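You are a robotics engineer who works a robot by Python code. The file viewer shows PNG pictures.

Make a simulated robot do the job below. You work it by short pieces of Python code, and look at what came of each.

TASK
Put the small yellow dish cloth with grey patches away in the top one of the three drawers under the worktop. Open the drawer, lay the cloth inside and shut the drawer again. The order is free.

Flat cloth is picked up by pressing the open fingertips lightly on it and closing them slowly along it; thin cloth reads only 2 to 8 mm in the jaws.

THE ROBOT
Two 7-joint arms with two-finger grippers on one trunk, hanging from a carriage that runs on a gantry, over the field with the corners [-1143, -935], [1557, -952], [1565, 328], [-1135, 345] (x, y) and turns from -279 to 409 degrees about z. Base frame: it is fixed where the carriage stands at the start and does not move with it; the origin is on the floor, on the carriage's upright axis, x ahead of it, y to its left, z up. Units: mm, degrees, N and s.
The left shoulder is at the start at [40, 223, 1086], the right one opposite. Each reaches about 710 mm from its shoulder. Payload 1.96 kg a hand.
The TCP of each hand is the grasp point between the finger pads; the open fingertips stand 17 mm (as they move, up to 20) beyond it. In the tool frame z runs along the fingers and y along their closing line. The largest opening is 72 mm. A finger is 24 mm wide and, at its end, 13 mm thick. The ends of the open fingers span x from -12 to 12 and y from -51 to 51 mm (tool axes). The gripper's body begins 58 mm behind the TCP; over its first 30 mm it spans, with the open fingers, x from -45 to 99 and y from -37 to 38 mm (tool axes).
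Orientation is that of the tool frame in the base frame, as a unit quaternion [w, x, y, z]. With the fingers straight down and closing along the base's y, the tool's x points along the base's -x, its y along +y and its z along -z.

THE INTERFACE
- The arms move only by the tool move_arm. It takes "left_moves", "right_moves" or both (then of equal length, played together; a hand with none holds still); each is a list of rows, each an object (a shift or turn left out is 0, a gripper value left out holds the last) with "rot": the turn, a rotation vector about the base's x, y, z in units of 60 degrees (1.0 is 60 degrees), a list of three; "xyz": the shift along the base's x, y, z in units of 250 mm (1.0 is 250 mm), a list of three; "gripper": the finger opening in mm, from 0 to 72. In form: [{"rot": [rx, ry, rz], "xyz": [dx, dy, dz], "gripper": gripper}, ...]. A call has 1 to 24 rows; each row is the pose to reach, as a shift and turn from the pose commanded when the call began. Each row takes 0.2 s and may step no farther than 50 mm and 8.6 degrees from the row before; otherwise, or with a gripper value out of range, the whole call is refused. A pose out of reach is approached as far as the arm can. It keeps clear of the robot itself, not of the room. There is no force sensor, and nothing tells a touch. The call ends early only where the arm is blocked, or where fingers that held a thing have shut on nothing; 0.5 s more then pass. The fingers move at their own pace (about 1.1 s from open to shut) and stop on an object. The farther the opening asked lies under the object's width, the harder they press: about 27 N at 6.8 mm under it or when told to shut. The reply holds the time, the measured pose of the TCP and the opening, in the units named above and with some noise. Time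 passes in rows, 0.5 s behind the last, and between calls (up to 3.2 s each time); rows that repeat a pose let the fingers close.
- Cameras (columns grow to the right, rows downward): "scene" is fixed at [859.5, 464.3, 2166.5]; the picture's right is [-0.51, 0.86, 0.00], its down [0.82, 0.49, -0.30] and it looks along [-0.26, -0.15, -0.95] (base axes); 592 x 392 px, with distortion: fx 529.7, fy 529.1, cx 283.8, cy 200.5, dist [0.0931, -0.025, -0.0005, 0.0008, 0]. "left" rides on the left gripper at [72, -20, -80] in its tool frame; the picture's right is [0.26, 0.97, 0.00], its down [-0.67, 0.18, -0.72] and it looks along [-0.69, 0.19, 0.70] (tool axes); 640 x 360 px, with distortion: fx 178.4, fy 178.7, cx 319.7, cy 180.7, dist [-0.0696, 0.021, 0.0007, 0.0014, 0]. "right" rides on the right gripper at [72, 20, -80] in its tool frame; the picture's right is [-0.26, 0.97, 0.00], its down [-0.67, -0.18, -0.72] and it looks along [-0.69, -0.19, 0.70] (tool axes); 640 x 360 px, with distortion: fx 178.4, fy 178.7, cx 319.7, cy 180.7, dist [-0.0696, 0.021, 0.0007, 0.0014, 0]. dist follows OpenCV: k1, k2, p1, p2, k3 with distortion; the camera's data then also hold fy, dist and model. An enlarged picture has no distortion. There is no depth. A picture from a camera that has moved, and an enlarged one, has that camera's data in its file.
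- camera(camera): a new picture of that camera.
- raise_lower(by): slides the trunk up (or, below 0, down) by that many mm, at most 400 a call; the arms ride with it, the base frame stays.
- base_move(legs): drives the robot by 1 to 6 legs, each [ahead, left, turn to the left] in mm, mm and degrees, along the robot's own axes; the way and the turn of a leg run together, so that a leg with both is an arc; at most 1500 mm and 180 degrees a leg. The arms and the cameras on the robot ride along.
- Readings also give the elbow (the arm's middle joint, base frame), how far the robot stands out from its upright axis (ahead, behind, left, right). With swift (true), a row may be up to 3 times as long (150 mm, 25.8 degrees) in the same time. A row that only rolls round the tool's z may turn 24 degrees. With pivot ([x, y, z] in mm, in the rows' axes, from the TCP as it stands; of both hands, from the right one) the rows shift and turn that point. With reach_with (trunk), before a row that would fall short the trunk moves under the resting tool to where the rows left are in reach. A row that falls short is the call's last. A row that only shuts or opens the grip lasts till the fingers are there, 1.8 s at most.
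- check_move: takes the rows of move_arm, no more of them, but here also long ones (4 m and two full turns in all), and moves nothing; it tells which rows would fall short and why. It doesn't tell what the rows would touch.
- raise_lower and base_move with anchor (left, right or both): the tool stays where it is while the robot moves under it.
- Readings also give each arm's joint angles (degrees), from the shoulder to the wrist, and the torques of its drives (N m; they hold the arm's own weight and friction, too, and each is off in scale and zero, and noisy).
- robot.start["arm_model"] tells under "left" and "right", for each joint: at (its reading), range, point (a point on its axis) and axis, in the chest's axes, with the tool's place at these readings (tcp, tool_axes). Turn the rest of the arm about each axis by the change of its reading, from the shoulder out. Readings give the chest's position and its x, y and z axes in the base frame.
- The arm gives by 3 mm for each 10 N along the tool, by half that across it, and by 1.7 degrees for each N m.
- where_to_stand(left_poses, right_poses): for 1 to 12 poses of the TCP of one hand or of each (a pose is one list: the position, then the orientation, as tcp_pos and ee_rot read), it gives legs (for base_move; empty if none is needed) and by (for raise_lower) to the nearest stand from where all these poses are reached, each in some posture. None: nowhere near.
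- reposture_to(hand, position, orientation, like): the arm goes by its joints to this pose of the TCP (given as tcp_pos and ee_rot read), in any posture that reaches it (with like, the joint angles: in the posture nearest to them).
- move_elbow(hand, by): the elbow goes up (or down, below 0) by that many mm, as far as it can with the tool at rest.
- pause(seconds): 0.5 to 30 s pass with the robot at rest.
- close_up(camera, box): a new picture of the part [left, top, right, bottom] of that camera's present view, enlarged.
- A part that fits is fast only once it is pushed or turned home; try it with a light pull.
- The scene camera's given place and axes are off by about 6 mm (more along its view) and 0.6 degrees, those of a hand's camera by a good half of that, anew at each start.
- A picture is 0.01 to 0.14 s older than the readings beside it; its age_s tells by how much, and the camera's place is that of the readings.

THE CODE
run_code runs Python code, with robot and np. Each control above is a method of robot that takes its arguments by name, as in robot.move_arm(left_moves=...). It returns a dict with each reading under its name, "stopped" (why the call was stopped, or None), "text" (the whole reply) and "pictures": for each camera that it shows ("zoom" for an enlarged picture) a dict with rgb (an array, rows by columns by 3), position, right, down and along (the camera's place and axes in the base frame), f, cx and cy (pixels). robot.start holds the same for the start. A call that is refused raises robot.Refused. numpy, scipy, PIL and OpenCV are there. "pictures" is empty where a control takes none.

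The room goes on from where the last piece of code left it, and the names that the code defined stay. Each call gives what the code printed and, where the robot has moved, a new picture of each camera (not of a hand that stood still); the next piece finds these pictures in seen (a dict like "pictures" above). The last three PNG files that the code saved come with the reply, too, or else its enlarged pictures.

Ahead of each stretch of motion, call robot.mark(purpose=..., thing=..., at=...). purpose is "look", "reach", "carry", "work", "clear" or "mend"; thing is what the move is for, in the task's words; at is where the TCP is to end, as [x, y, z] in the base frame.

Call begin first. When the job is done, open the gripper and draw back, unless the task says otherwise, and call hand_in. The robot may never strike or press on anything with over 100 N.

Request:
begin()

```text
The code runs in /workdir/runs/start0.
time: 0.0
left_tcp_pos: [289.7, 345.2, 986.6]
left_ee_rot: [0.0, 0.0, 1.0, 0.0]
left_finger_gap: 72.0
left_joint angles: [169.4, -0.5, -30.1, 127.2, -7.8, -43.6, -24.2]
left_joint torques: [6.9, -3.12, -0.31, -4.43, 0.05, 0.02, 0.0]
left_elbow: [109.5, 231.3, 1337.5]
right_tcp_pos: [309.6, 37.1, 1008.3]
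right_ee_rot: [-0.001, 0.0, 1.0, 0.0]
right_finger_gap: 71.9
right_joint angles: [146.2, -7.1, 63.6, 96.5, 46.5, -51.3, 20.9]
right_joint torques: [8.29, 5.95, 2.74, -4.57, -0.07, -0.02, -0.03]
right_elbow: [192.8, -167.3, 1292.1]
trunk travel left (down, up): [-409.0, 431.0]
robot x, y, heading: [-0.3, 0.2, -0.0]
stands out: [355.0, 94.0, 396.0, 279.0]
chest position: [0.1, -0.7, 1086.7]
chest axes: [[1.0, 0.0, 0.0], [0.0, 1.0, 0.0], [0.0, 0.0, 1.0]]
at 0 s; pictures: scene, right, left
```

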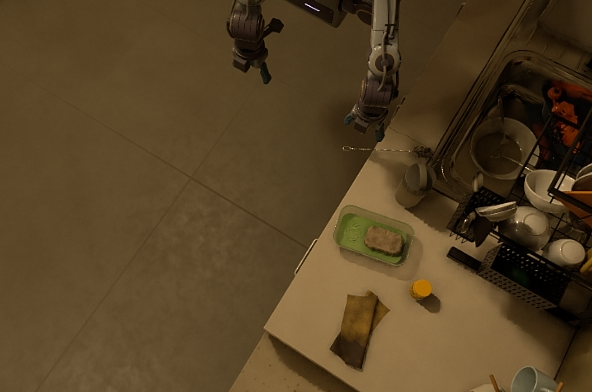

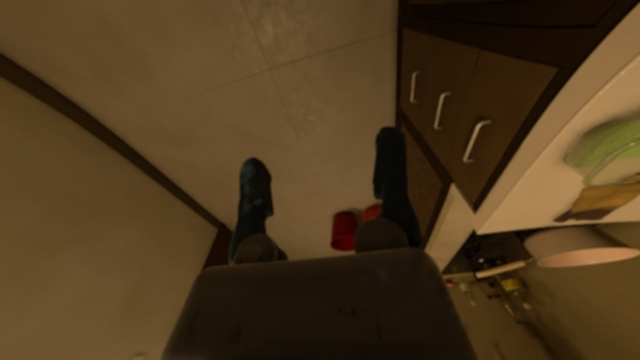

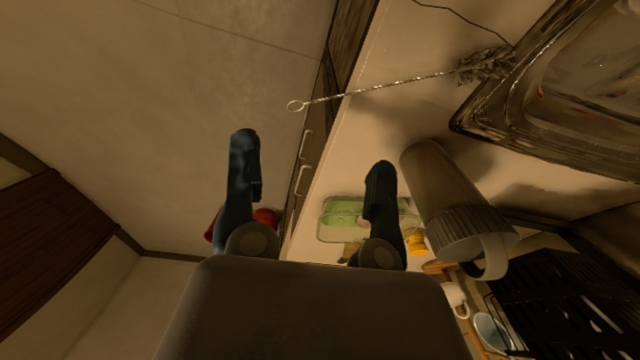

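```python
import json
from PIL import Image
S=robot.start
print(S.keys())
for k,v in S['pictures'].items():
    print(k,{a:b for a,b in v.items() if a!='rgb'})
print(S['arm_model'])
def save(p,name,s=1,gamma=0.7):
    a=p['rgb'] if isinstance(p,dict) else p
    a=(255*(a/255.)**gamma).astype(np.uint8)
    im=Image.fromarray(a)
    if s!=1: im=im.resize((int(im.width*s),int(im.height*s)),Image.LANCZOS)
    im.save(name)
save(S['pictures']['scene'],'a.png',2.5)
save(S['pictures']['right'],'b.png',2.5)
save(S['pictures']['left'],'c.png',2.5)
```

```text
dict_keys(['stopped', 'text', 'time', 'left_tcp_pos', 'left_ee_rot', 'left_finger_gap', 'left_joint angles', 'left_joint torques', 'left_elbow', 'right_tcp_pos', 'right_ee_rot', 'right_finger_gap', 'right_joint angles', 'right_joint torques', 'right_elbow', 'trunk travel left (down, up)', 'robot x, y, heading', 'stands out', 'chest position', 'chest axes', 'pictures', 'arm_model'])
scene {'position': array([ 859.5,  464.3, 2166.5]), 'right': array([-0.5107,  0.8598,  0.    ]), 'down': array([ 0.8207,  0.4875, -0.298 ]), 'along': array([-0.2562, -0.1522, -0.9546]), 'f': 529.7, 'cx': 283.8, 'cy': 200.5, 'fy': 529.1, 'dist': array([ 0.0931, -0.025 , -0.0005,  0.0008,  0.    ]), 'model': 'radial', 'age_s': 0.075}
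right {'position': array([ 237.4,   57.2, 1089.3]), 'right': array([ 0.2607,  0.9654, -0.0017]), 'down': array([ 0.6743, -0.1808,  0.7159]), 'along': array([ 0.6909, -0.1878, -0.6981]), 'f': 178.4, 'cx': 319.7, 'cy': 180.7, 'fy': 178.7, 'dist': array([-0.0696,  0.021 ,  0.0007,  0.0014,  0.    ]), 'model': 'radial', 'age_s': 0.021}
left {'position': array([ 217.3,  324.9, 1066.6]), 'right': array([-2.618e-01,  9.652e-01,  3.000e-04]), 'down': array([0.6747, 0.1828, 0.7151]), 'along': array([ 0.6901,  0.1875, -0.699 ]), 'f': 178.4, 'cx': 319.7, 'cy': 180.7, 'fy': 178.7, 'dist': array([-0.0696,  0.021 ,  0.0007,  0.0014,  0.    ]), 'model': 'radial', 'age_s': 0.021}
{'left': {'at': [169.44, -0.46, -30.07, 127.18, -7.83, -43.62, -24.16], 'range': [[-66.0, 170.0], [-23.0, 147.0], [-147.0, 147.0], [2.0, 144.0], [-84.0, 84.0], [-115.0, 115.0], [-172.0, 172.0]], 'point': [[40.0, 157.9, 0.0], [40.0, 222.7, 0.0], [54.3, 222.0, 76.9], [111.4, 234.5, 251.9], [245.5, 325.1, 124.7], [289.2, 344.7, 74.5], [289.2, 344.7, 19.5]], 'axis': [[0.0, -1.0, 0.0], [-0.9831, 0.0, 0.1833], [-0.1833, 0.0081, -0.983], [-0.4913, 0.8654, 0.0987], [0.6606, 0.2963, 0.6898], [0.4093, -0.9124, 0.0], [0.0, 0.0, 1.0]], 'slides': [False, False, False, False, False, False, False], 'tcp': [289.2, 344.7, -98.5], 'tool_axes': [[-1.0, 0.0, 0.0], [0.0, 1.0, 0.0], [0.0, 0.0, -1.0]]}, 'right': {'at': [146.17, -7.11, 63.59, 96.52, 46.49, -51.29, 20.9], 'range': [[-66.0, 170.0], [-23.0, 147.0], [-147.0, 147.0], [2.0, 144.0], [-84.0, 84.0], [-115.0, 115.0], [-172.0, 172.0]], 'point': [[40.0, -157.9, 0.0], [40.0, -222.7, 0.0], [83.2, -213.0, 64.5], [192.5, -165.7, 205.4], [258.3, 17.7, 139.1], [308.9, 37.1, 95.7], [308.9, 37.0, 40.7]], 'axis': [[0.0, -1.0, 0.0], [0.8307, 0.0, -0.5567], [0.5524, 0.1238, 0.8243], [-0.7747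, 0.4413, 0.4528], [-0.5838, -0.2239, -0.7804], [0.3572, -0.934, 0.0008], [0.0004, -0.0007, -1.0]], 'slides': [False, False, False, False, False, False, False], 'tcp': [309.0, 36.9, -77.3], 'tool_axes': [[-1.0, -0.0005, -0.0004], [-0.0005, 1.0, -0.0007], [0.0004, -0.0007, -1.0]]}}
at 0 s; pictures: a.png, b.png, c.png
```

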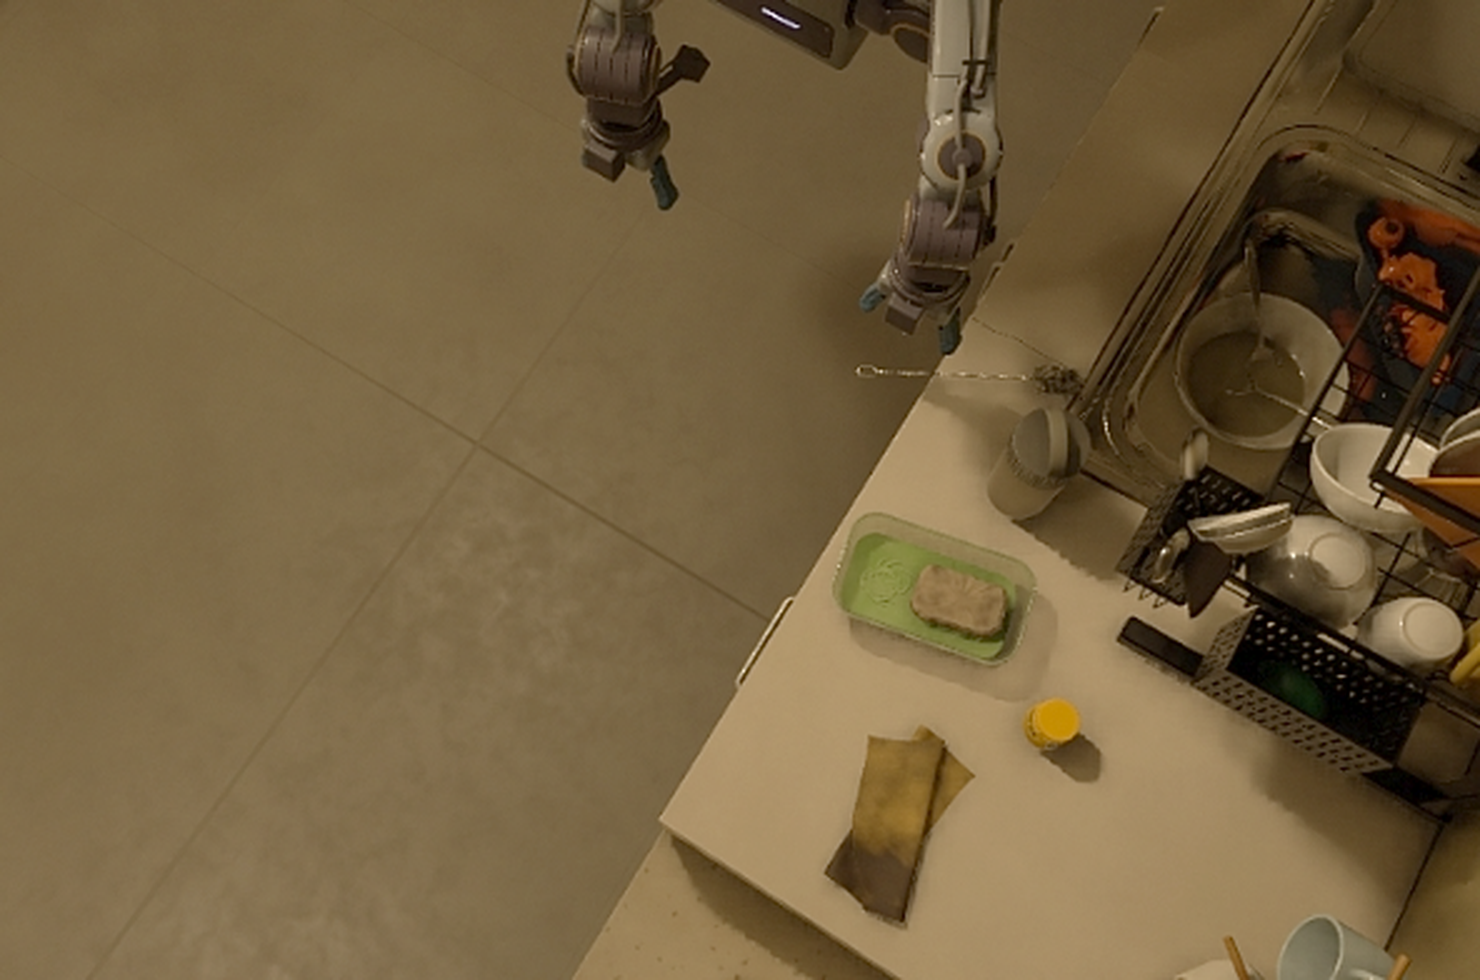

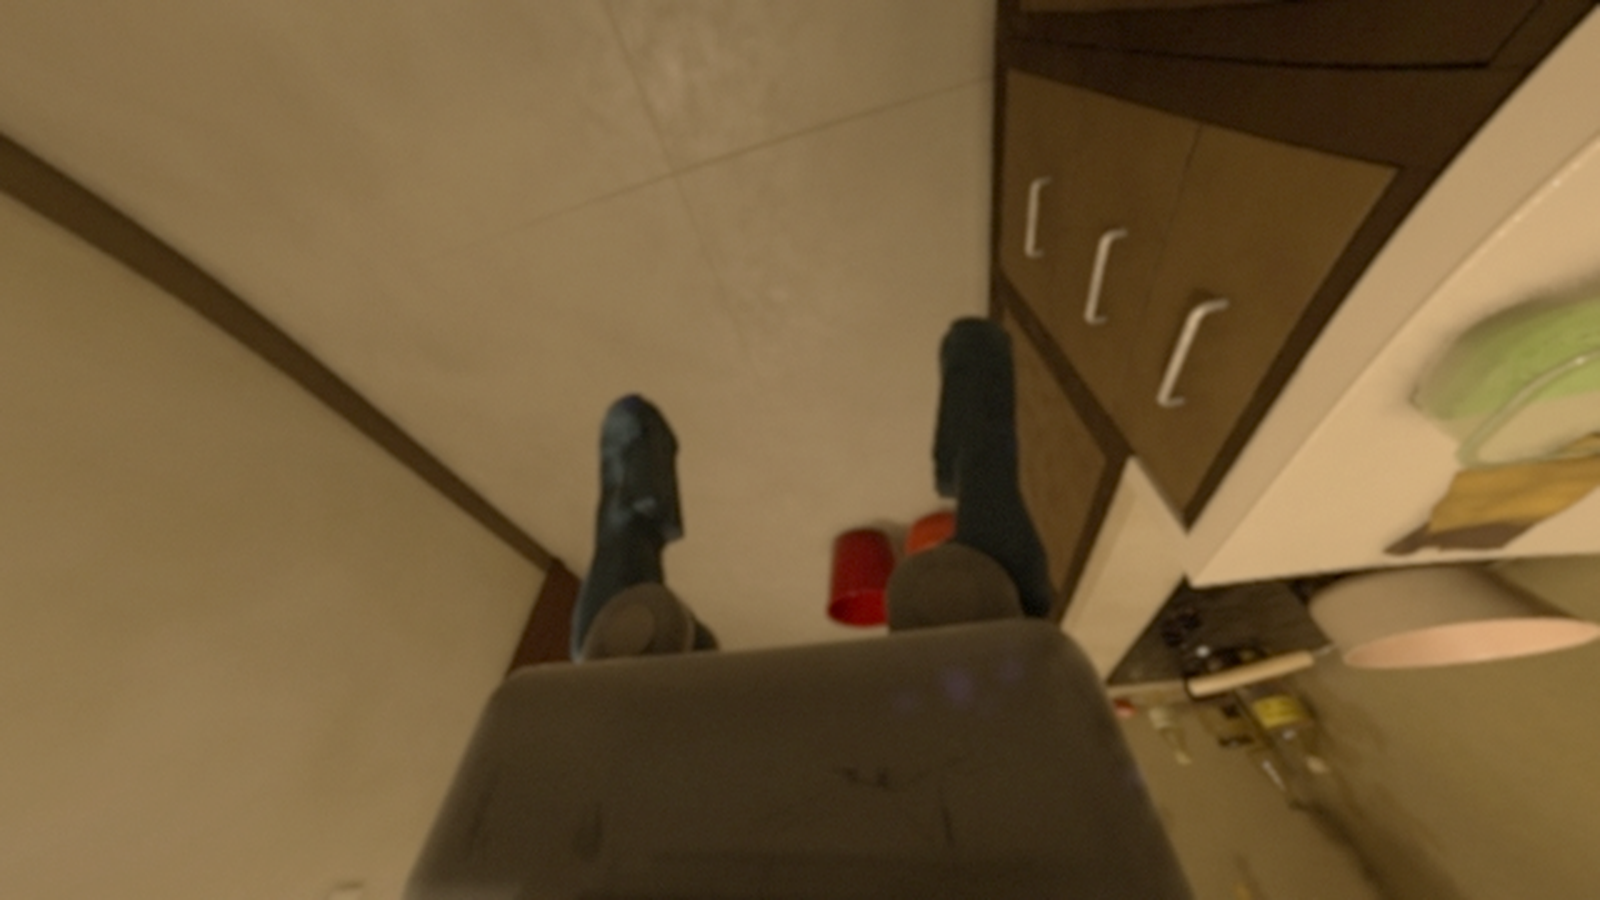

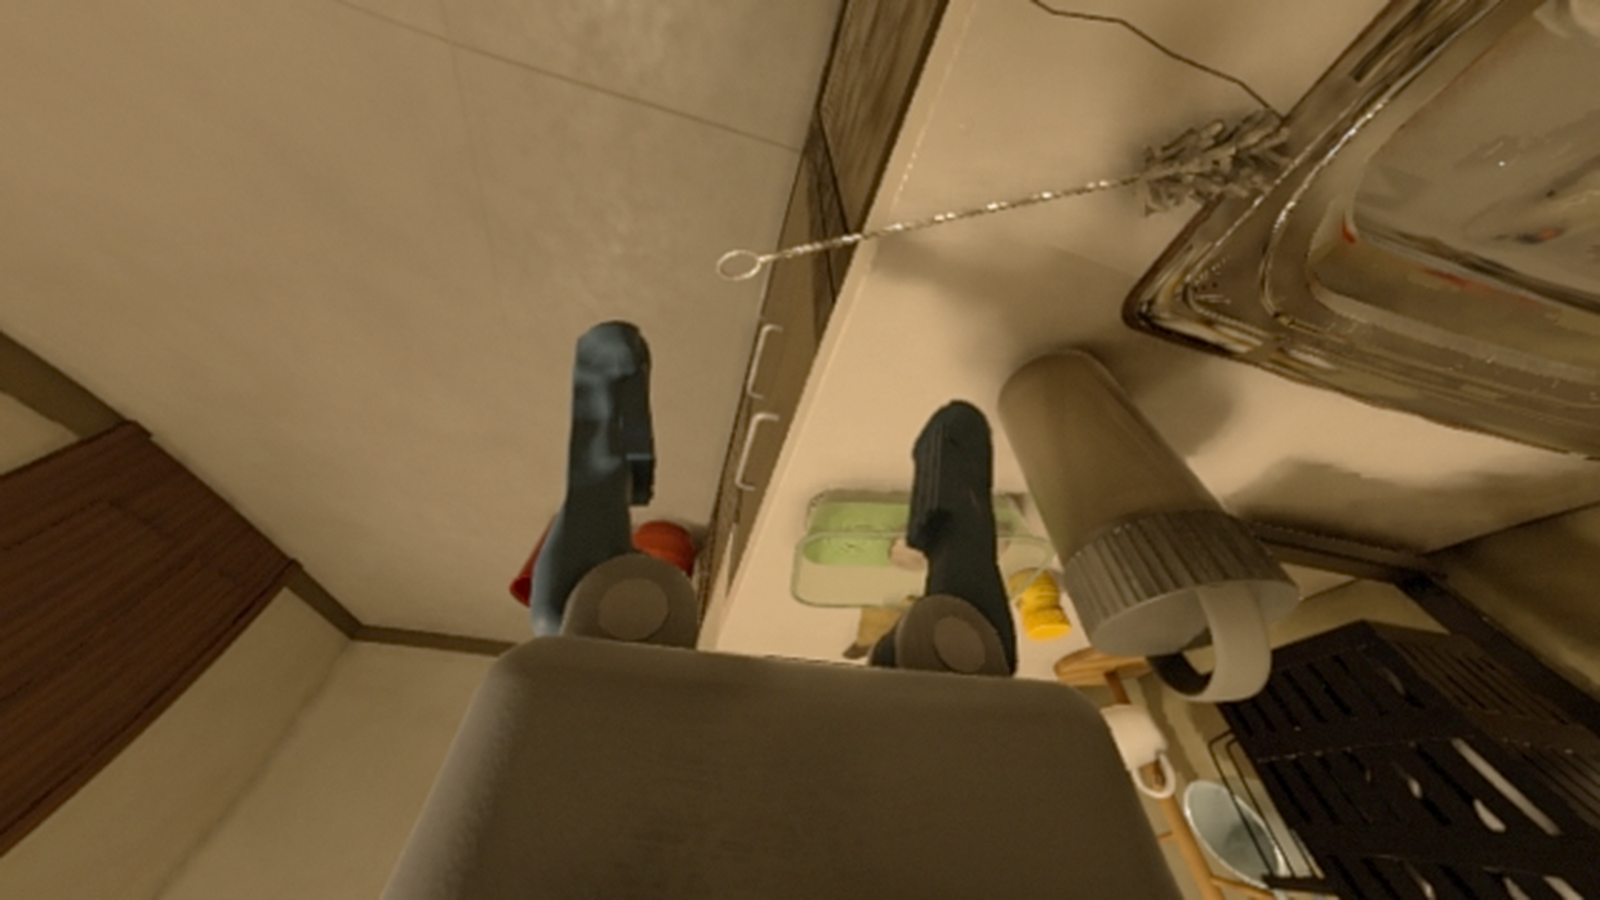

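```python
import cv2
def ray(p,u,v):
    K=np.array([[p['f'],0,p['cx']],[0,p.get('fy',p['f']),p['cy']],[0,0,1.]])
    d=p.get('dist',None)
    if d is None: x,y=(u-p['cx'])/p['f'],(v-p['cy'])/p.get('fy',p['f'])
    else:
        x,y=cv2.undistortPointsIter(np.array([[[u,v]]],float),K,np.array(d,float),None,None,(cv2.TERM_CRITERIA_COUNT|cv2.TERM_CRITERIA_EPS,100,1e-9))[0,0]
    r=np.array(p['along'])+x*np.array(p['right'])+y*np.array(p['down'])
    return np.array(p['position'],float),r/np.linalg.norm(r)
def onplane(p,u,v,ax,val):
    o,r=ray(p,u,v); return o+r*(val-o[ax])/r[ax]
def tri(*rs):
    A=np.zeros((3,3));b=np.zeros(3)
    for o,r in rs:
        M=np.eye(3)-np.outer(r,r);A+=M;b+=M@o
    X=np.linalg.solve(A,b)
    return X.round(1),[round(float(np.linalg.norm(np.cross(X-o,r))),1) for o,r in rs]
def proj(p,X):
    d=np.array(X,float)-p['position']
    c=np.array([d@p['right'],d@p['down'],d@p['along']])
    K=np.array([[p['f'],0,p['cx']],[0,p.get('fy',p['f']),p['cy']],[0,0,1.]])
    return cv2.projectPoints(c[None,None],np.zeros(3),np.zeros(3),K,np.array(p.get('dist',np.zeros(5)),float))[0][0,0]
zs=robot.close_up(camera='scene',box=[250,200,450,390])['pictures']['zoom']
zr=robot.close_up(camera='right',box=[390,10,640,260])['pictures']['zoom']
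zl=robot.close_up(camera='left',box=[260,100,420,280])['pictures']['zoom']
for n,z in (('a',zs),('b',zr),('c',zl)):
    print(z['rgb'].shape,{a:b for a,b in z.items() if a!='rgb'}); save(z,n+'.png')
```

```text
(393, 592, 3) {'position': array([ 859.5,  464.3, 2166.5]), 'right': array([-0.5107,  0.8598,  0.    ]), 'down': array([ 0.8207,  0.4875, -0.298 ]), 'along': array([-0.2562, -0.1522, -0.9546]), 'f': 1104.9, 'cx': 159.5, 'cy': 0.9, 'age_s': 0.075}
(358, 640, 3) {'position': array([ 237.4,   57.2, 1089.3]), 'right': array([ 0.2607,  0.9654, -0.0017]), 'down': array([ 0.6743, -0.1808,  0.7159]), 'along': array([ 0.6909, -0.1878, -0.6981]), 'f': 242.6, 'cx': 118.6, 'cy': 244.9, 'age_s': 0.021}
(358, 640, 3) {'position': array([ 217.3,  324.9, 1066.6]), 'right': array([-2.618e-01,  9.652e-01,  3.000e-04]), 'down': array([0.6747, 0.1828, 0.7151]), 'along': array([ 0.6901,  0.1875, -0.699 ]), 'f': 344.2, 'cx': 279.1, 'cy': 160.5, 'age_s': 0.021}
at 0 s; pictures: a.png, b.png, c.png
```

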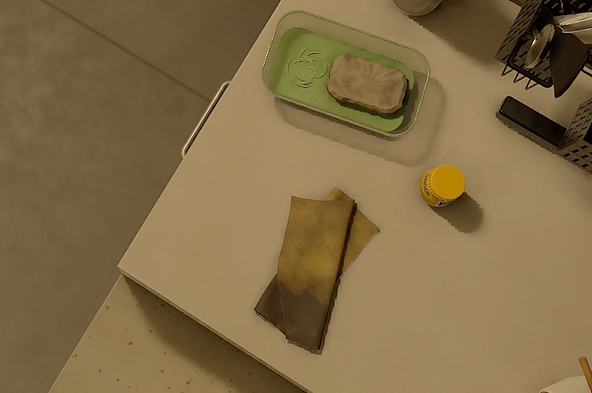

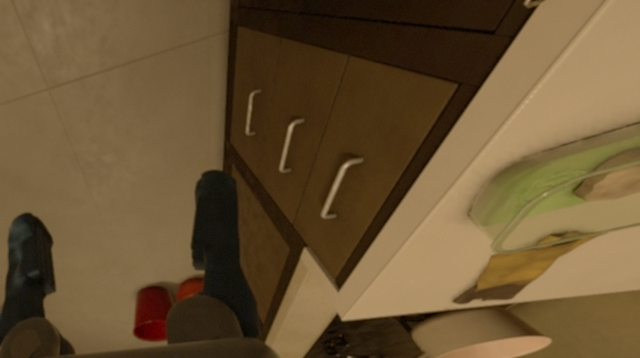

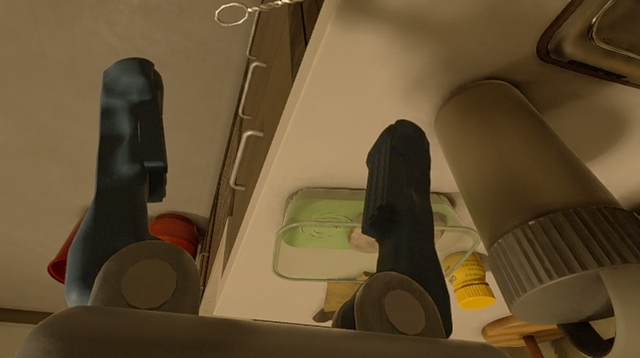

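```python
zs2=robot.close_up(camera='scene',box=[255,225,355,291])['pictures']['zoom']
zr2=robot.close_up(camera='right',box=[425,110,532,170])['pictures']['zoom']
zl2=robot.close_up(camera='left',box=[250,145,357,205])['pictures']['zoom']
for n,z in (('a',zs2),('b',zr2),('c',zl2)):
    print(z['rgb'].shape); save(z,n+'.png',2)
```

```text
(393, 592, 3)
(358, 640, 3)
(358, 640, 3)
at 0 s; pictures: a.png, b.png, c.png
```

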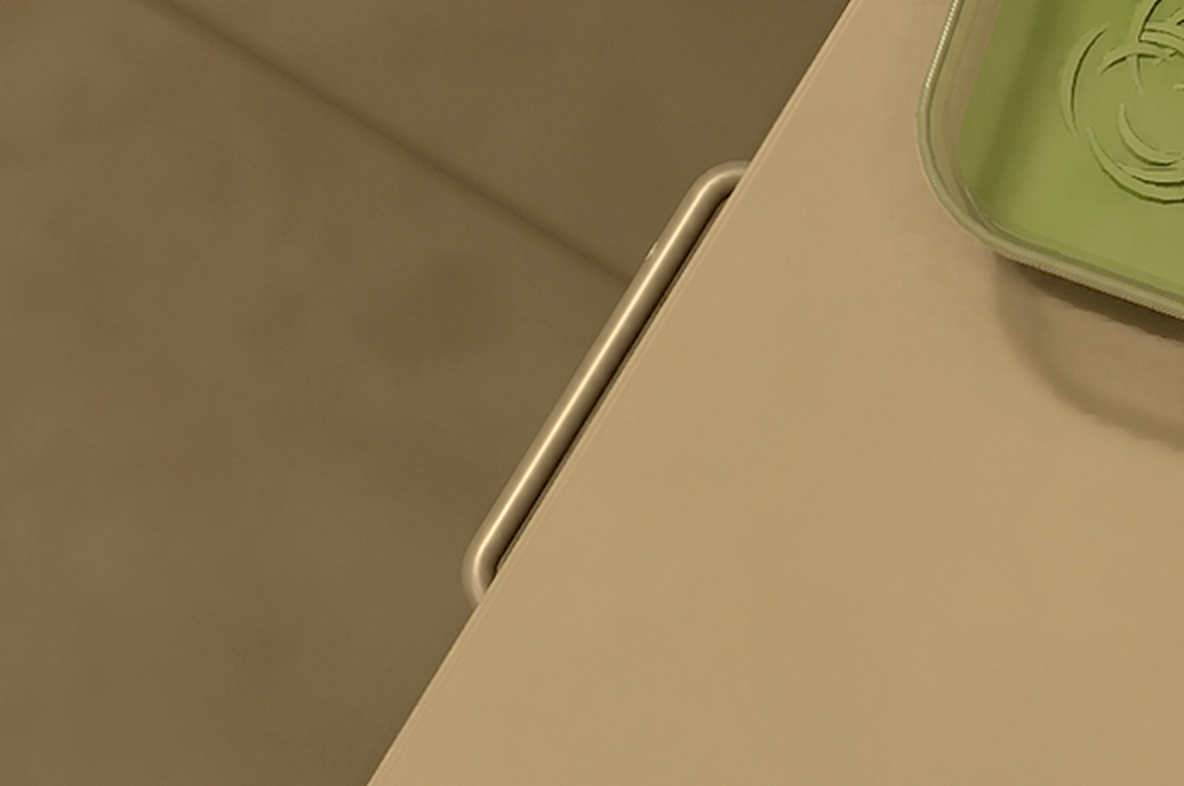

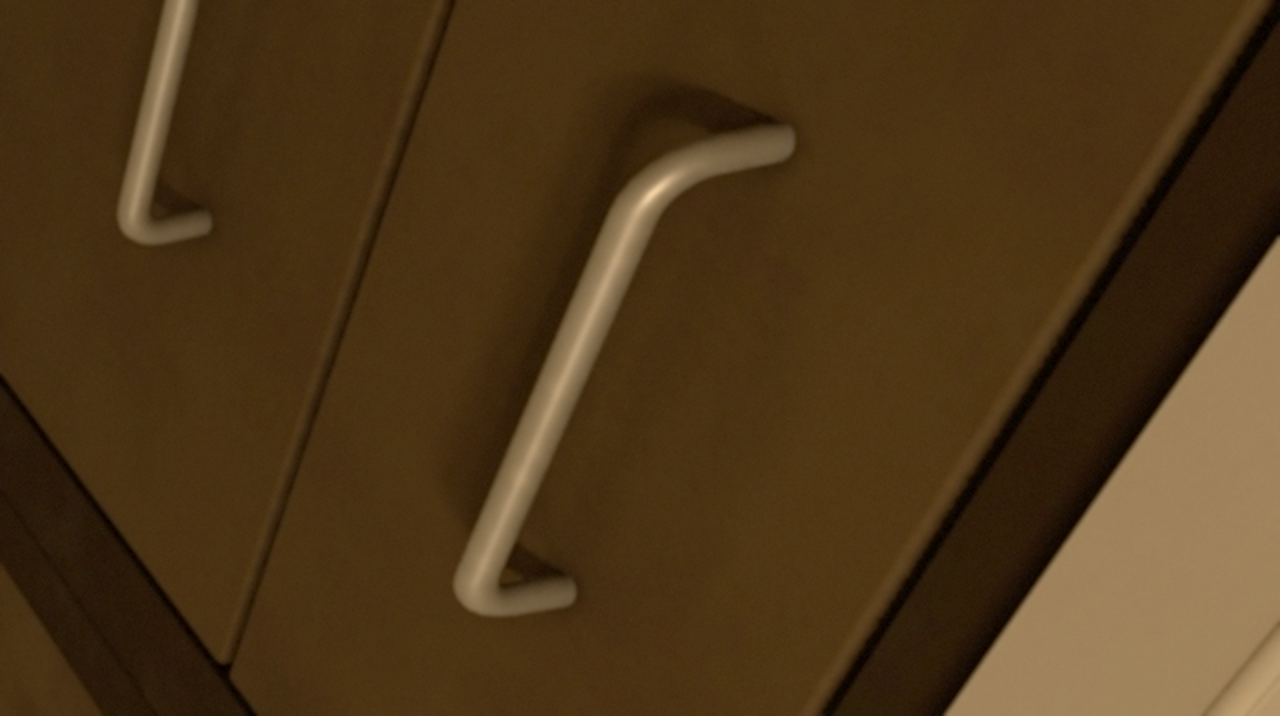

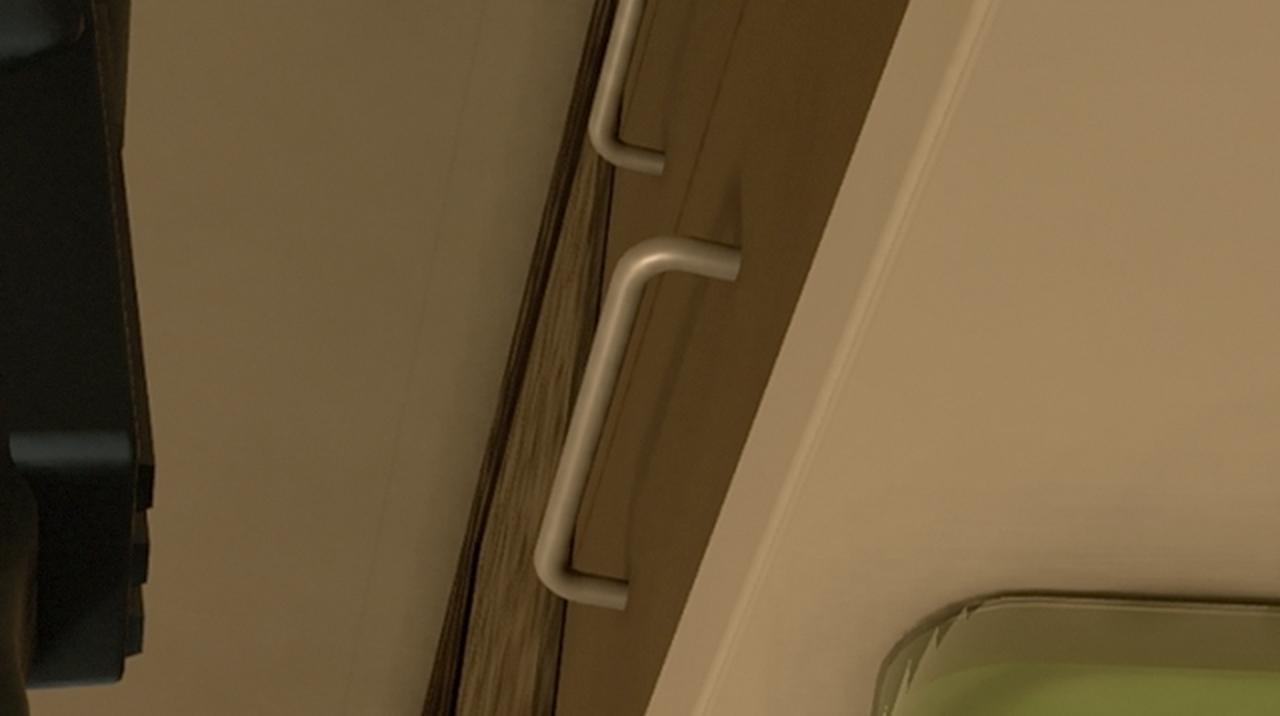

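```python
R2=lambda p,u,v,s=2: ray(p,(u+.5)/s-.5,(v+.5)/s-.5)
print('foot near',tri(R2(zr2,788,142),R2(zl2,739,264)))
print('foot far',tri(R2(zr2,570,592),R2(zl2,627,595)))
print('bend near',tri(R2(zr2,662,180),R2(zl2,643,262),R2(zs2,717,181)))
print('bend far',tri(R2(zr2,477,595),R2(zl2,555,573),R2(zs2,478,578)))
print('corner',tri(ray(zs,118,266),ray(zr,341,320)))
print('cloth corner',tri(ray(zs,254,310),ray(zr,453,301)))
P=S['pictures']
for name,uv in dict(tl=(458,84),tr=(338,283),bl=(349,57),br=(293,223),wb1=(535,10),wb2=(340,290)).items():
    print(name,[onplane(zr,*uv,1,y).round() for y in (370,380,390)])
zs3=robot.close_up(camera='scene',box=[300,283,435,373])['pictures']['zoom']
zr3=robot.close_up(camera='right',box=[533,170,640,230])['pictures']['zoom']
zr4=robot.close_up(camera='right',box=[425,185,532,245])['pictures']['zoom']
for n,z in (('a',zs3),('b',zr3),('c',zr4)):
    print(z['rgb'].shape); save(z,n+'.png',2)
```

```text
foot near (array([513.9, 383.6, 722.2]), [0.1, 0.1])
foot far (array([629.7, 381.7, 722.8]), [0.1, 0.1])
bend near (array([523.6, 367.1, 715.3]), [2.3, 3.2, 1.8])
bend far (array([634.3, 366.1, 715. ]), [1.5, 2.8, 1.7])
corner (array([807.8, 378. , 849.9]), [0.4, 0.4])
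cloth corner (array([769. , 539.2, 854.1]), [2.5, 2.5])
tl [array([386., 370., 803.]), array([391., 380., 794.]), array([395., 390., 784.])]
tr [array([729., 370., 810.]), array([745., 380., 801.]), array([761., 390., 792.])]
bl [array([387., 370., 638.]), array([392., 380., 623.]), array([397., 390., 609.])]
br [array([727., 370., 632.]), array([742., 380., 617.]), array([758., 390., 603.])]
wb1 [array([330., 370., 824.]), array([333., 380., 816.]), array([336., 390., 807.])]
wb2 [array([737., 370., 821.]), array([753., 380., 812.]), array([769., 390., 803.])]
(393, 592, 3)
(358, 640, 3)
(358, 640, 3)
at 0 s; pictures: a.png, b.png, c.png
```

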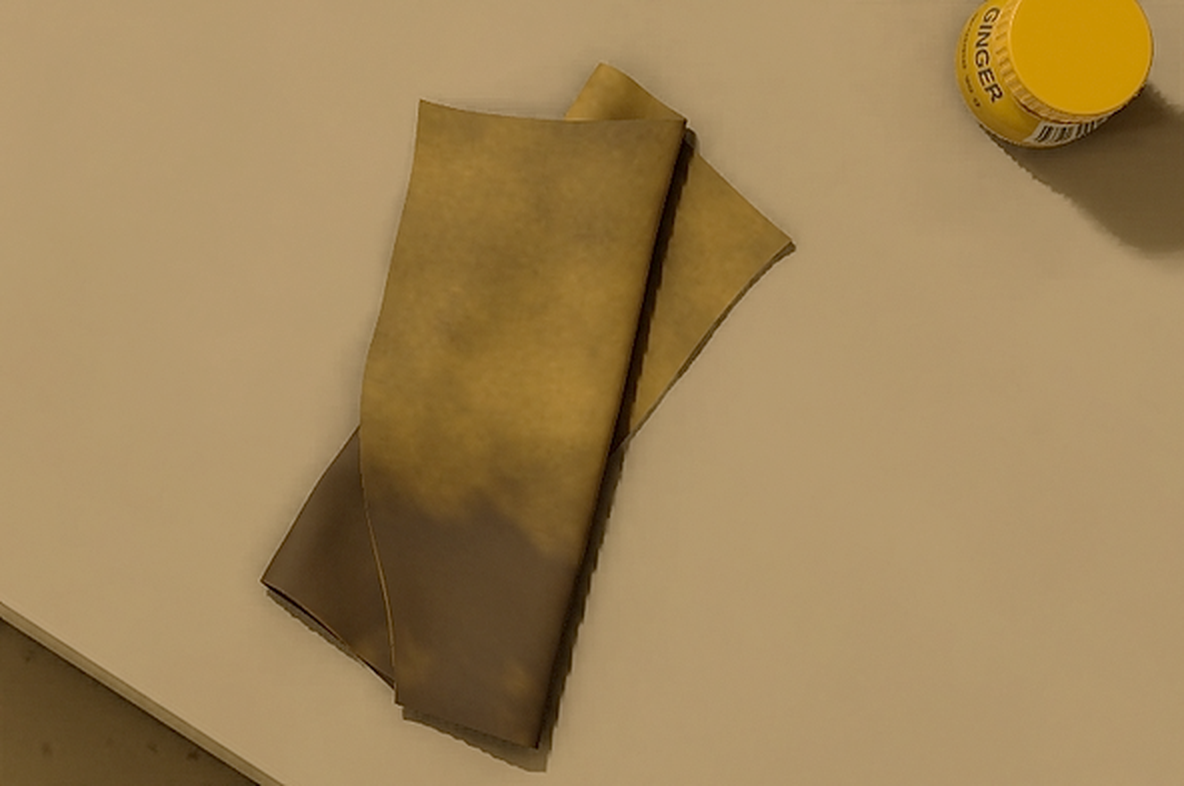

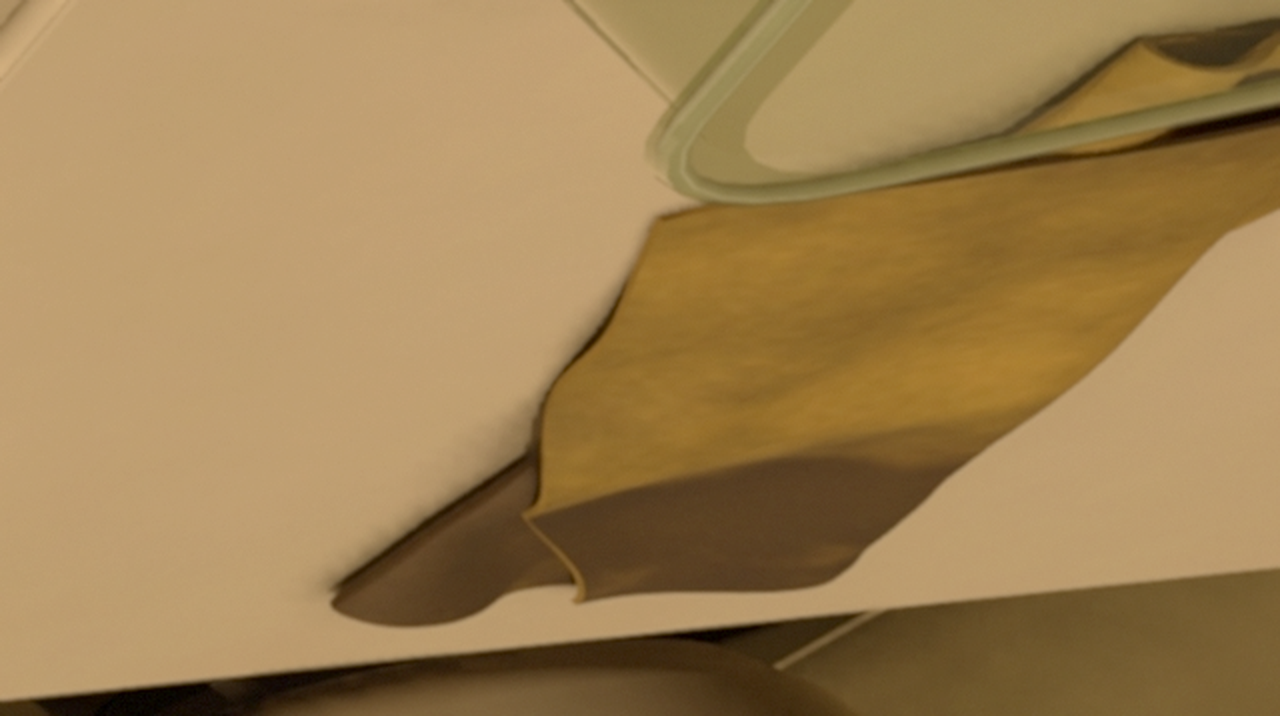

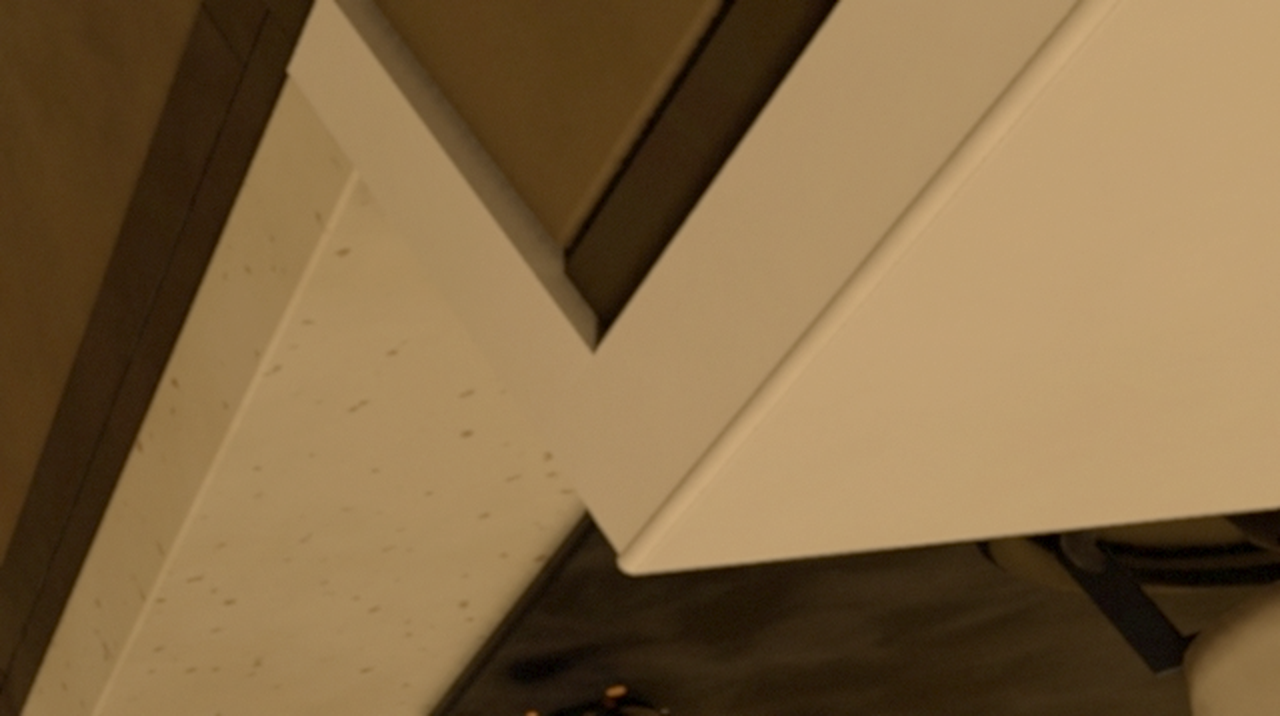

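```python
from scipy.spatial.transform import Rotation as Rot, Slerp
from scipy.optimize import least_squares
h=lambda u,v,s=2:((u+.5)/s-.5,(v+.5)/s-.5)
obs={
 'foot_near':[('right',zr2,h(788,142)),('left',zl2,h(739,264))],
 'foot_far':[('right',zr2,h(570,592)),('left',zl2,h(627,595))],
 'foot2_far':[('right',zr2,h(207,222)),('left',zl2,h(664,163))],
 'bend_near':[('right',zr2,h(662,180)),('left',zl2,h(643,262)),('scene',zs2,h(717,181))],
 'bend_far':[('right',zr2,h(477,595)),('left',zl2,h(555,573)),('scene',zs2,h(478,578))],
 'corner':[('right',zr4,h(625,570)),('scene',zs,(118,266))],
 'cl_a':[('right',zr3,h(661,217)),('scene',zs3,h(420,100))],
 'cl_b':[('right',zr3,h(580,601)),('scene',zs3,h(397,703))],
 'cl_c':[('right',zr3,h(333,603)),('scene',zs3,h(262,581))],
 'cl_d':[('right',zr3,h(1140,40)),('scene',zs3,h(601,64))],
 'ring':[('left',zl,(232,13)),('scene',P['scene'],h(866,371,2.5))],
 'floorX':[('left',P['left'],h(451,41,2.5)),('right',P['right'],h(672,175,2.5)),('scene',P['scene'],h(478,444,2.5))],
}
for k,o in obs.items(): print(k,tri(*[ray(p,*uv) for _,p,uv in o]))
for uv in [(420,100),(685,120),(537,747),(397,703),(262,581),(601,64),(793,243),(362,400),(620,420),(490,410)]:
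    print(uv,onplane(zs3,*h(*uv),2,856).round())
print('edge',[onplane(P['scene'],*h(*uv,2.5),2,850).round() for uv in [(660,820),(795,598),(935,375),(1160,10),(935,978)]])
for n,uv,z in [('ginger',(1052,720),900),('tub',(1000,660),890),('tub',(835,600),890),('tub',(865,515),890),('bottle',(1050,445),1000),('ring',(866,371),870),('mug',(1320,950),1000),('tree',(1230,940),1100)]:
    print(n,onplane(P['scene'],*h(*uv,2.5),2,z).round())
```

```text
foot_near (array([513.9, 383.6, 722.2]), [0.1, 0.1])
foot_far (array([629.7, 381.7, 722.8]), [0.1, 0.1])
foot2_far (array([628.7, 381. , 548.7]), [0.3, 0.3])
bend_near (array([523.6, 367.1, 715.3]), [2.3, 3.2, 1.8])
bend_far (array([634.3, 366.1, 715. ]), [1.5, 2.8, 1.7])
corner (array([807.5, 378.7, 850.4]), [1.2, 1.2])
cl_a (array([633.6, 512. , 852.5]), [0.6, 0.6])
cl_b (array([777.9, 585. , 856.5]), [2.0, 2.0])
cl_c (array([769. , 538.2, 854.8]), [1.7, 1.7])
cl_d (array([599.1, 550.6, 853.2]), [0.2, 0.2])
ring (array([302.7, 322.6, 869.3]), [2.2, 2.2])
floorX (array([ 400.7, -270.1,   28.2]), [2.8, 2.9, 1.9])
(420, 100) [635. 511. 856.]
(685, 120) [602. 578. 856.]
(537, 747) [770. 621. 856.]
(397, 703) [779. 584. 856.]
(262, 581) [770. 537. 856.]
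(601, 64) [600. 550. 856.]
(793, 243) [616. 619. 856.]
(362, 400) [714. 537. 856.]
(620, 420) [683. 600. 856.]
(490, 410) [699. 569. 856.]
edge [array([807., 377., 850.]), array([550., 381., 850.]), array([261., 388., 850.]), array([-268.,  396.,  850.]), array([797., 669., 850.])]
ginger [541. 650. 900.]
tub [512. 584. 890.]
tub [541. 418. 890.]
tub [449. 402. 890.]
bottle [ 338.  521. 1000.]
ring [303. 325. 870.]
mug [ 622.  901. 1000.]
tree [ 671.  805. 1100.]
at 0 s; pictures: none, as the robot has not moved
```

```python
zs4=robot.close_up(camera='scene',box=[320,90,420,156])['pictures']['zoom']
zs5=robot.close_up(camera='scene',box=[200,25,300,91])['pictures']['zoom']
from PIL import ImageDraw
def mark(p,pts,name,s=2,gamma=0.6):
    a=(255*(p['rgb']/255.)**gamma).astype(np.uint8)
    im=Image.fromarray(a); im=im.resize((int(im.width*s),int(im.height*s)),Image.LANCZOS)
    d=ImageDraw.Draw(im)
    for X in pts:
        u,v=(proj(p,X)+.5)*s-.5
        d.ellipse([u-3,v-3,u+3,v+3],outline=(255,0,0))
    im.save(name)
def tips(t): return [np.array(t)+[dx,dy,-17] for dx in (-12,12) for dy in (-51,-36,36,51)]
mark(zs4,tips(S['left_tcp_pos']),'a.png'); mark(zs5,tips(S['right_tcp_pos']),'b.png')
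zl3=robot.close_up(camera='left',box=[210,115,420,233])['pictures']['zoom']
mark(zl3,tips(S['left_tcp_pos']),'c.png')
```

```text
at 0 s; pictures: a.png, b.png, c.png
```

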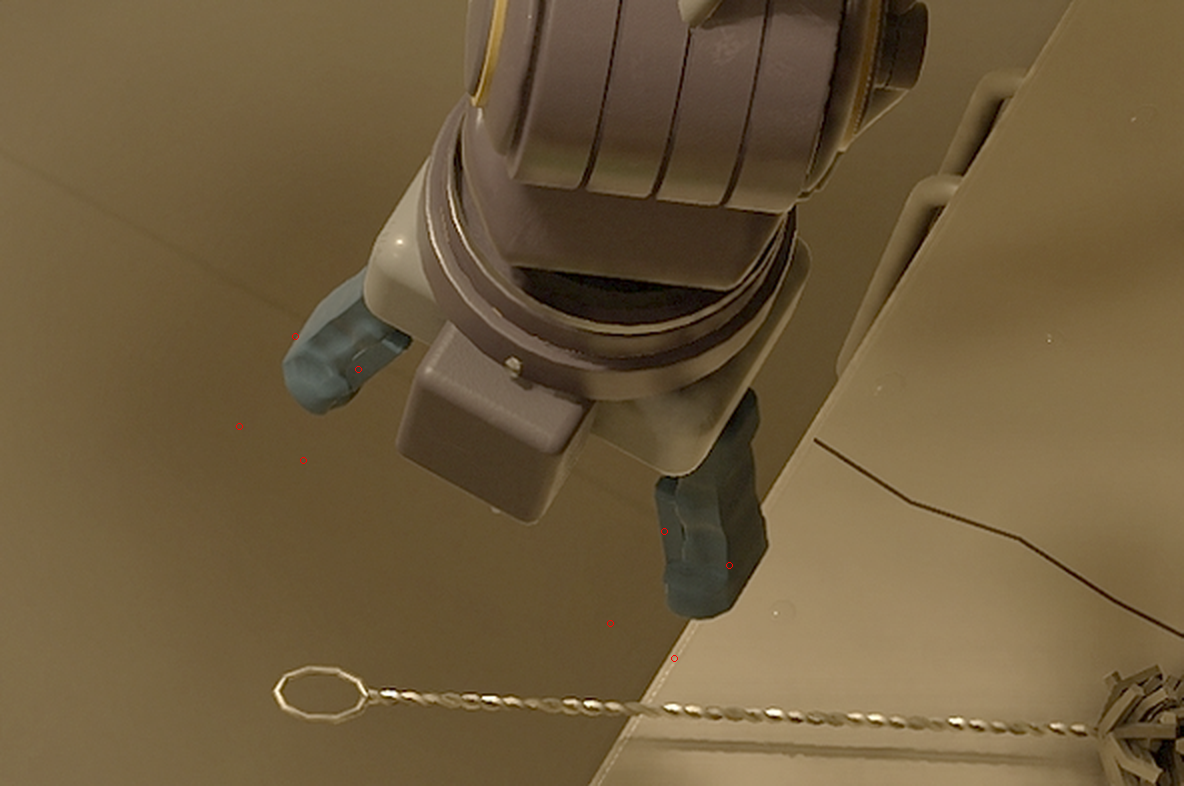

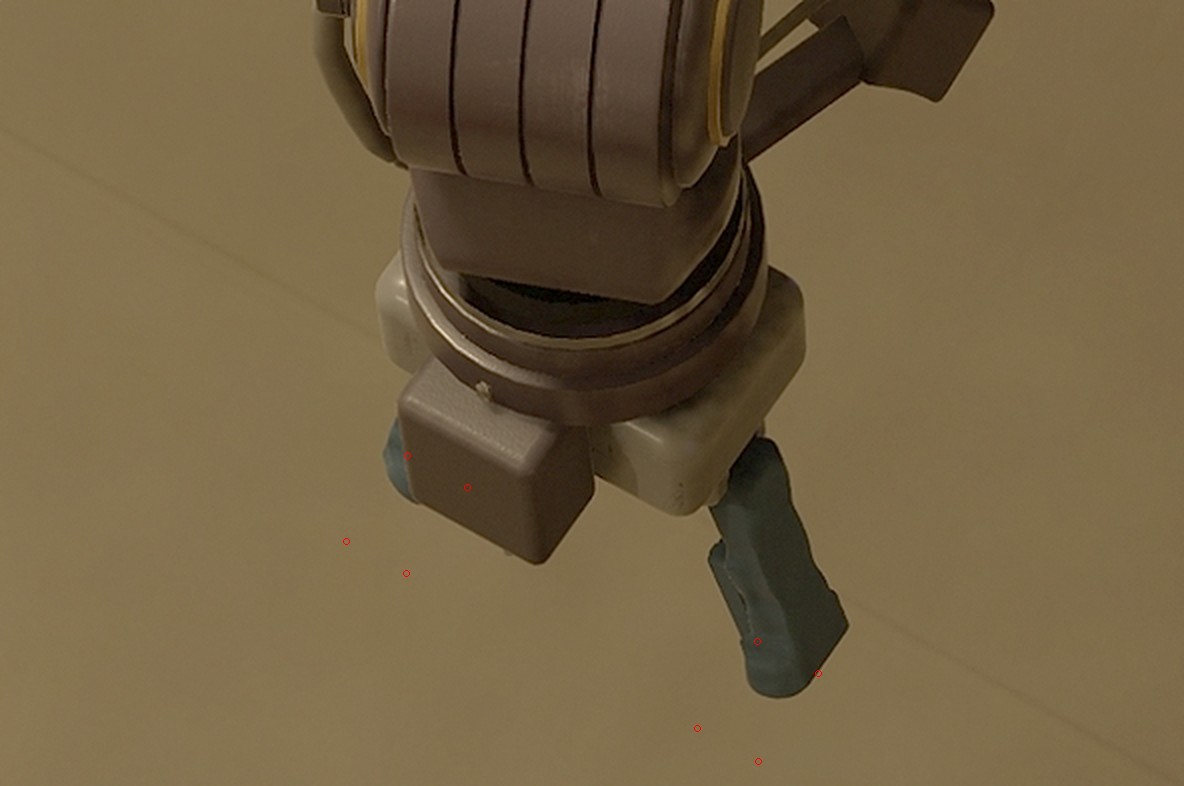

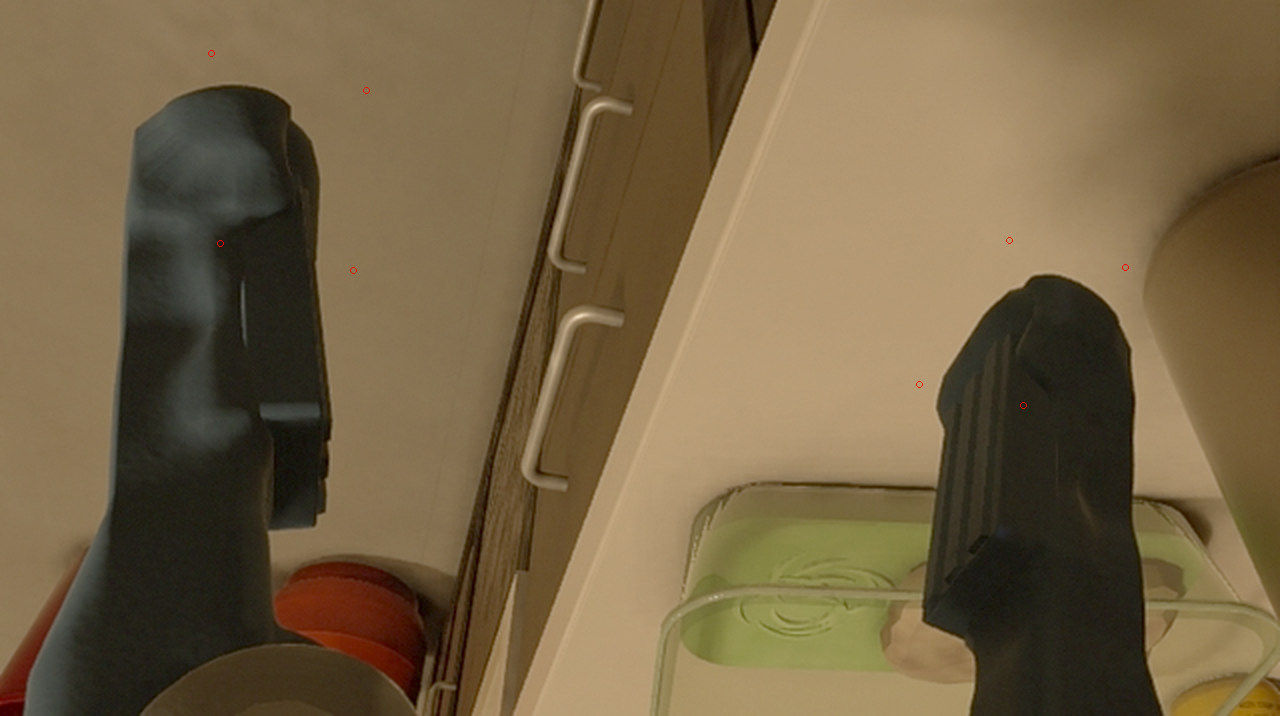

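```python
AM=S['arm_model']
def rodr(a,t):
    K=np.array([[0,-a[2],a[1]],[a[2],0,-a[0]],[-a[1],a[0],0]])
    return np.eye(3)+np.sin(t)*K+(1-np.cos(t))*K@K
MM={s:dict(at=np.array(m['at']),rng=np.array(m['range']),pt=np.array(m['point']),ax=np.array(m['axis'])/np.linalg.norm(m['axis'],axis=1)[:,None],tcp=np.array(m['tcp']),R=np.array(m['tool_axes']).T) for s,m in AM.items()}
def fk(s,q):
    m=MM[s];R=np.eye(3);t=np.zeros(3);pts=[];axs=[]
    for i in range(7):
        p=R@m['pt'][i]+t;a=R@m['ax'][i];pts.append(p);axs.append(a)
        Q=rodr(a,np.radians(q[i]-m['at'][i]));R=Q@R;t=Q@(t-p)+p
    return R@m['tcp']+t,R@m['R'],np.array(pts),np.array(axs)
def Rz(d): return rodr([0,0,1],np.radians(d))
def ik(s,pos,R,q0,iters=40):
    m=MM[s];q=np.array(q0,float);lo,hi=m['rng'].T
    for it in range(iters):
        p,Rc,pts,axs=fk(s,q)
        e=np.r_[(pos-p)/300,cv2.Rodrigues(R@Rc.T)[0].ravel()]
        J=np.vstack([np.cross(axs,p-pts).T/300,axs.T])
        Jp=J.T@np.linalg.inv(J@J.T+1e-3*np.eye(6))
        g=np.exp(-(q-lo)/15)-np.exp(-(hi-q)/15)
        dq=Jp@e+(np.eye(7)-Jp@J)@g*(0.3 if it<iters-5 else 0)
        n=np.abs(dq).max()
        if n>0.35:dq*=0.35/n
        q=np.clip(q+np.degrees(dq),lo,hi)
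    p,Rc,pts,axs=fk(s,q)
    err=np.linalg.norm(pos-p)+300*np.linalg.norm(cv2.Rodrigues(R@Rc.T)[0])
    return q,err,min((q-lo).min(),(hi-q).min()),pts
def ikw(s,pos,R,st,q0,iters=40):
    B=Rz(st[2]);o=np.array([st[0],st[1],st[3]])
    q,err,mg,pts=ik(s,B.T@(np.array(pos,float)-o),B.T@R,q0,iters)
    return q,err,mg,pts@B.T+o
def frame(z,x):
    z=np.array(z,float);z/=np.linalg.norm(z);x=np.array(x,float);x-=z*(x@z);x/=np.linalg.norm(x)
    return np.c_[x,np.cross(z,x),z]
Rdown=lambda yaw: Rz(yaw)@frame([0,0,-1],[-1,0,0])
def Rh(tilt,sx): return frame([0,np.cos(np.radians(tilt)),-np.sin(np.radians(tilt))],[sx,0,0])
import time,itertools
t0=time.time();res=[]
for hd,x,y,z in itertools.product([0,25,50,75],[380,480,580],[-50,30,110],[1086,1130]):
    st=(x,y,hd,z)
    ql=MM['left']['at'];ml=99
    for pos,R in [((697,569,870),Rdown(18)),((697,569,1060),Rdown(18)),((590,270,1040),Rdown(0)),((590,270,700),Rdown(0))]:
        ql,e,mg,_=ikw('left',pos,R,st,ql,25); ml=min(ml,mg if e<2 else -e)
    for sx in (-1,1):
        qr=MM['right']['at'];mr=99
        for yy in (280,355,230,100):
            qr,e,mg,_=ikw('right',(573,yy,720),Rh(15,sx),st,qr,25); mr=min(mr,mg if e<2 else -e)
        res.append((round(min(ml,mr),1),round(ml,1),round(mr,1),st,sx))
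res.sort(reverse=True)
for r in res[:25]:print(r)
print(time.time()-t0)
```

```text
(np.float64(18.1), np.float64(18.1), np.float64(29.5), (380, 110, 25, 1130), -1)
(np.float64(17.1), np.float64(17.1), np.float64(29.0), (380, 110, 25, 1086), -1)
(np.float64(12.0), np.float64(12.0), np.float64(12.0), (380, 30, 25, 1130), -1)
(np.float64(7.8), np.float64(7.8), np.float64(17.5), (380, 30, 25, 1086), -1)
(np.float64(0.4), np.float64(0.4), np.float64(20.0), (480, 110, 25, 1086), -1)
(np.float64(-20.7), np.float64(-20.7), np.float64(15.3), (380, 110, 50, 1130), -1)
(np.float64(-32.7), np.float64(-32.7), np.float64(11.2), (480, 30, 25, 1086), -1)
(np.float64(-51.2), np.float64(-51.2), np.float64(12.5), (380, 110, 0, 1130), -1)
(np.float64(-58.4), np.float64(-58.4), np.float64(19.7), (480, 110, 25, 1130), -1)
(np.float64(-69.5), np.float64(-69.5), np.float64(13.1), (380, 30, 50, 1130), -1)
(np.float64(-78.7), np.float64(-78.7), np.float64(6.1), (480, 30, 25, 1130), -1)
(np.float64(-79.5), np.float64(-79.5), np.float64(15.1), (380, 30, 50, 1086), -1)
(np.float64(-99.1), np.float64(-40.6), np.float64(-99.1), (380, -50, 25, 1086), -1)
(np.float64(-101.4), np.float64(-101.4), np.float64(-45.1), (580, -50, 75, 1130), -1)
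(np.float64(-101.4), np.float64(-101.4), np.float64(-92.8), (580, -50, 75, 1130), 1)
(np.float64(-111.3), np.float64(-111.3), np.float64(-93.6), (580, -50, 75, 1086), -1)
(np.float64(-111.3), np.float64(-111.3), np.float64(-94.7), (580, -50, 75, 1086), 1)
(np.float64(-125.2), np.float64(-20.7), np.float64(-125.2), (380, 110, 50, 1130), 1)
(np.float64(-143.9), np.float64(14.2), np.float64(-143.9), (480, 30, 50, 1086), -1)
(np.float64(-161.5), np.float64(-161.5), np.float64(-140.7), (480, -50, 25, 1086), -1)
(np.float64(-165.0), np.float64(-165.0), np.float64(-140.0), (480, -50, 75, 1086), -1)
(np.float64(-165.0), np.float64(-165.0), np.float64(-140.5), (480, -50, 75, 1086), 1)
(np.float64(-165.6), np.float64(-165.6), np.float64(-83.0), (480, -50, 75, 1130), -1)
(np.float64(-165.6), np.float64(-165.6), np.float64(-84.0), (480, -50, 75, 1130), 1)
(np.float64(-171.5), np.float64(-171.5), np.float64(-58.3), (380, 30, 0, 1086), -1)
4.927077770233154
at 0 s; pictures: none, as the robot has not moved
```

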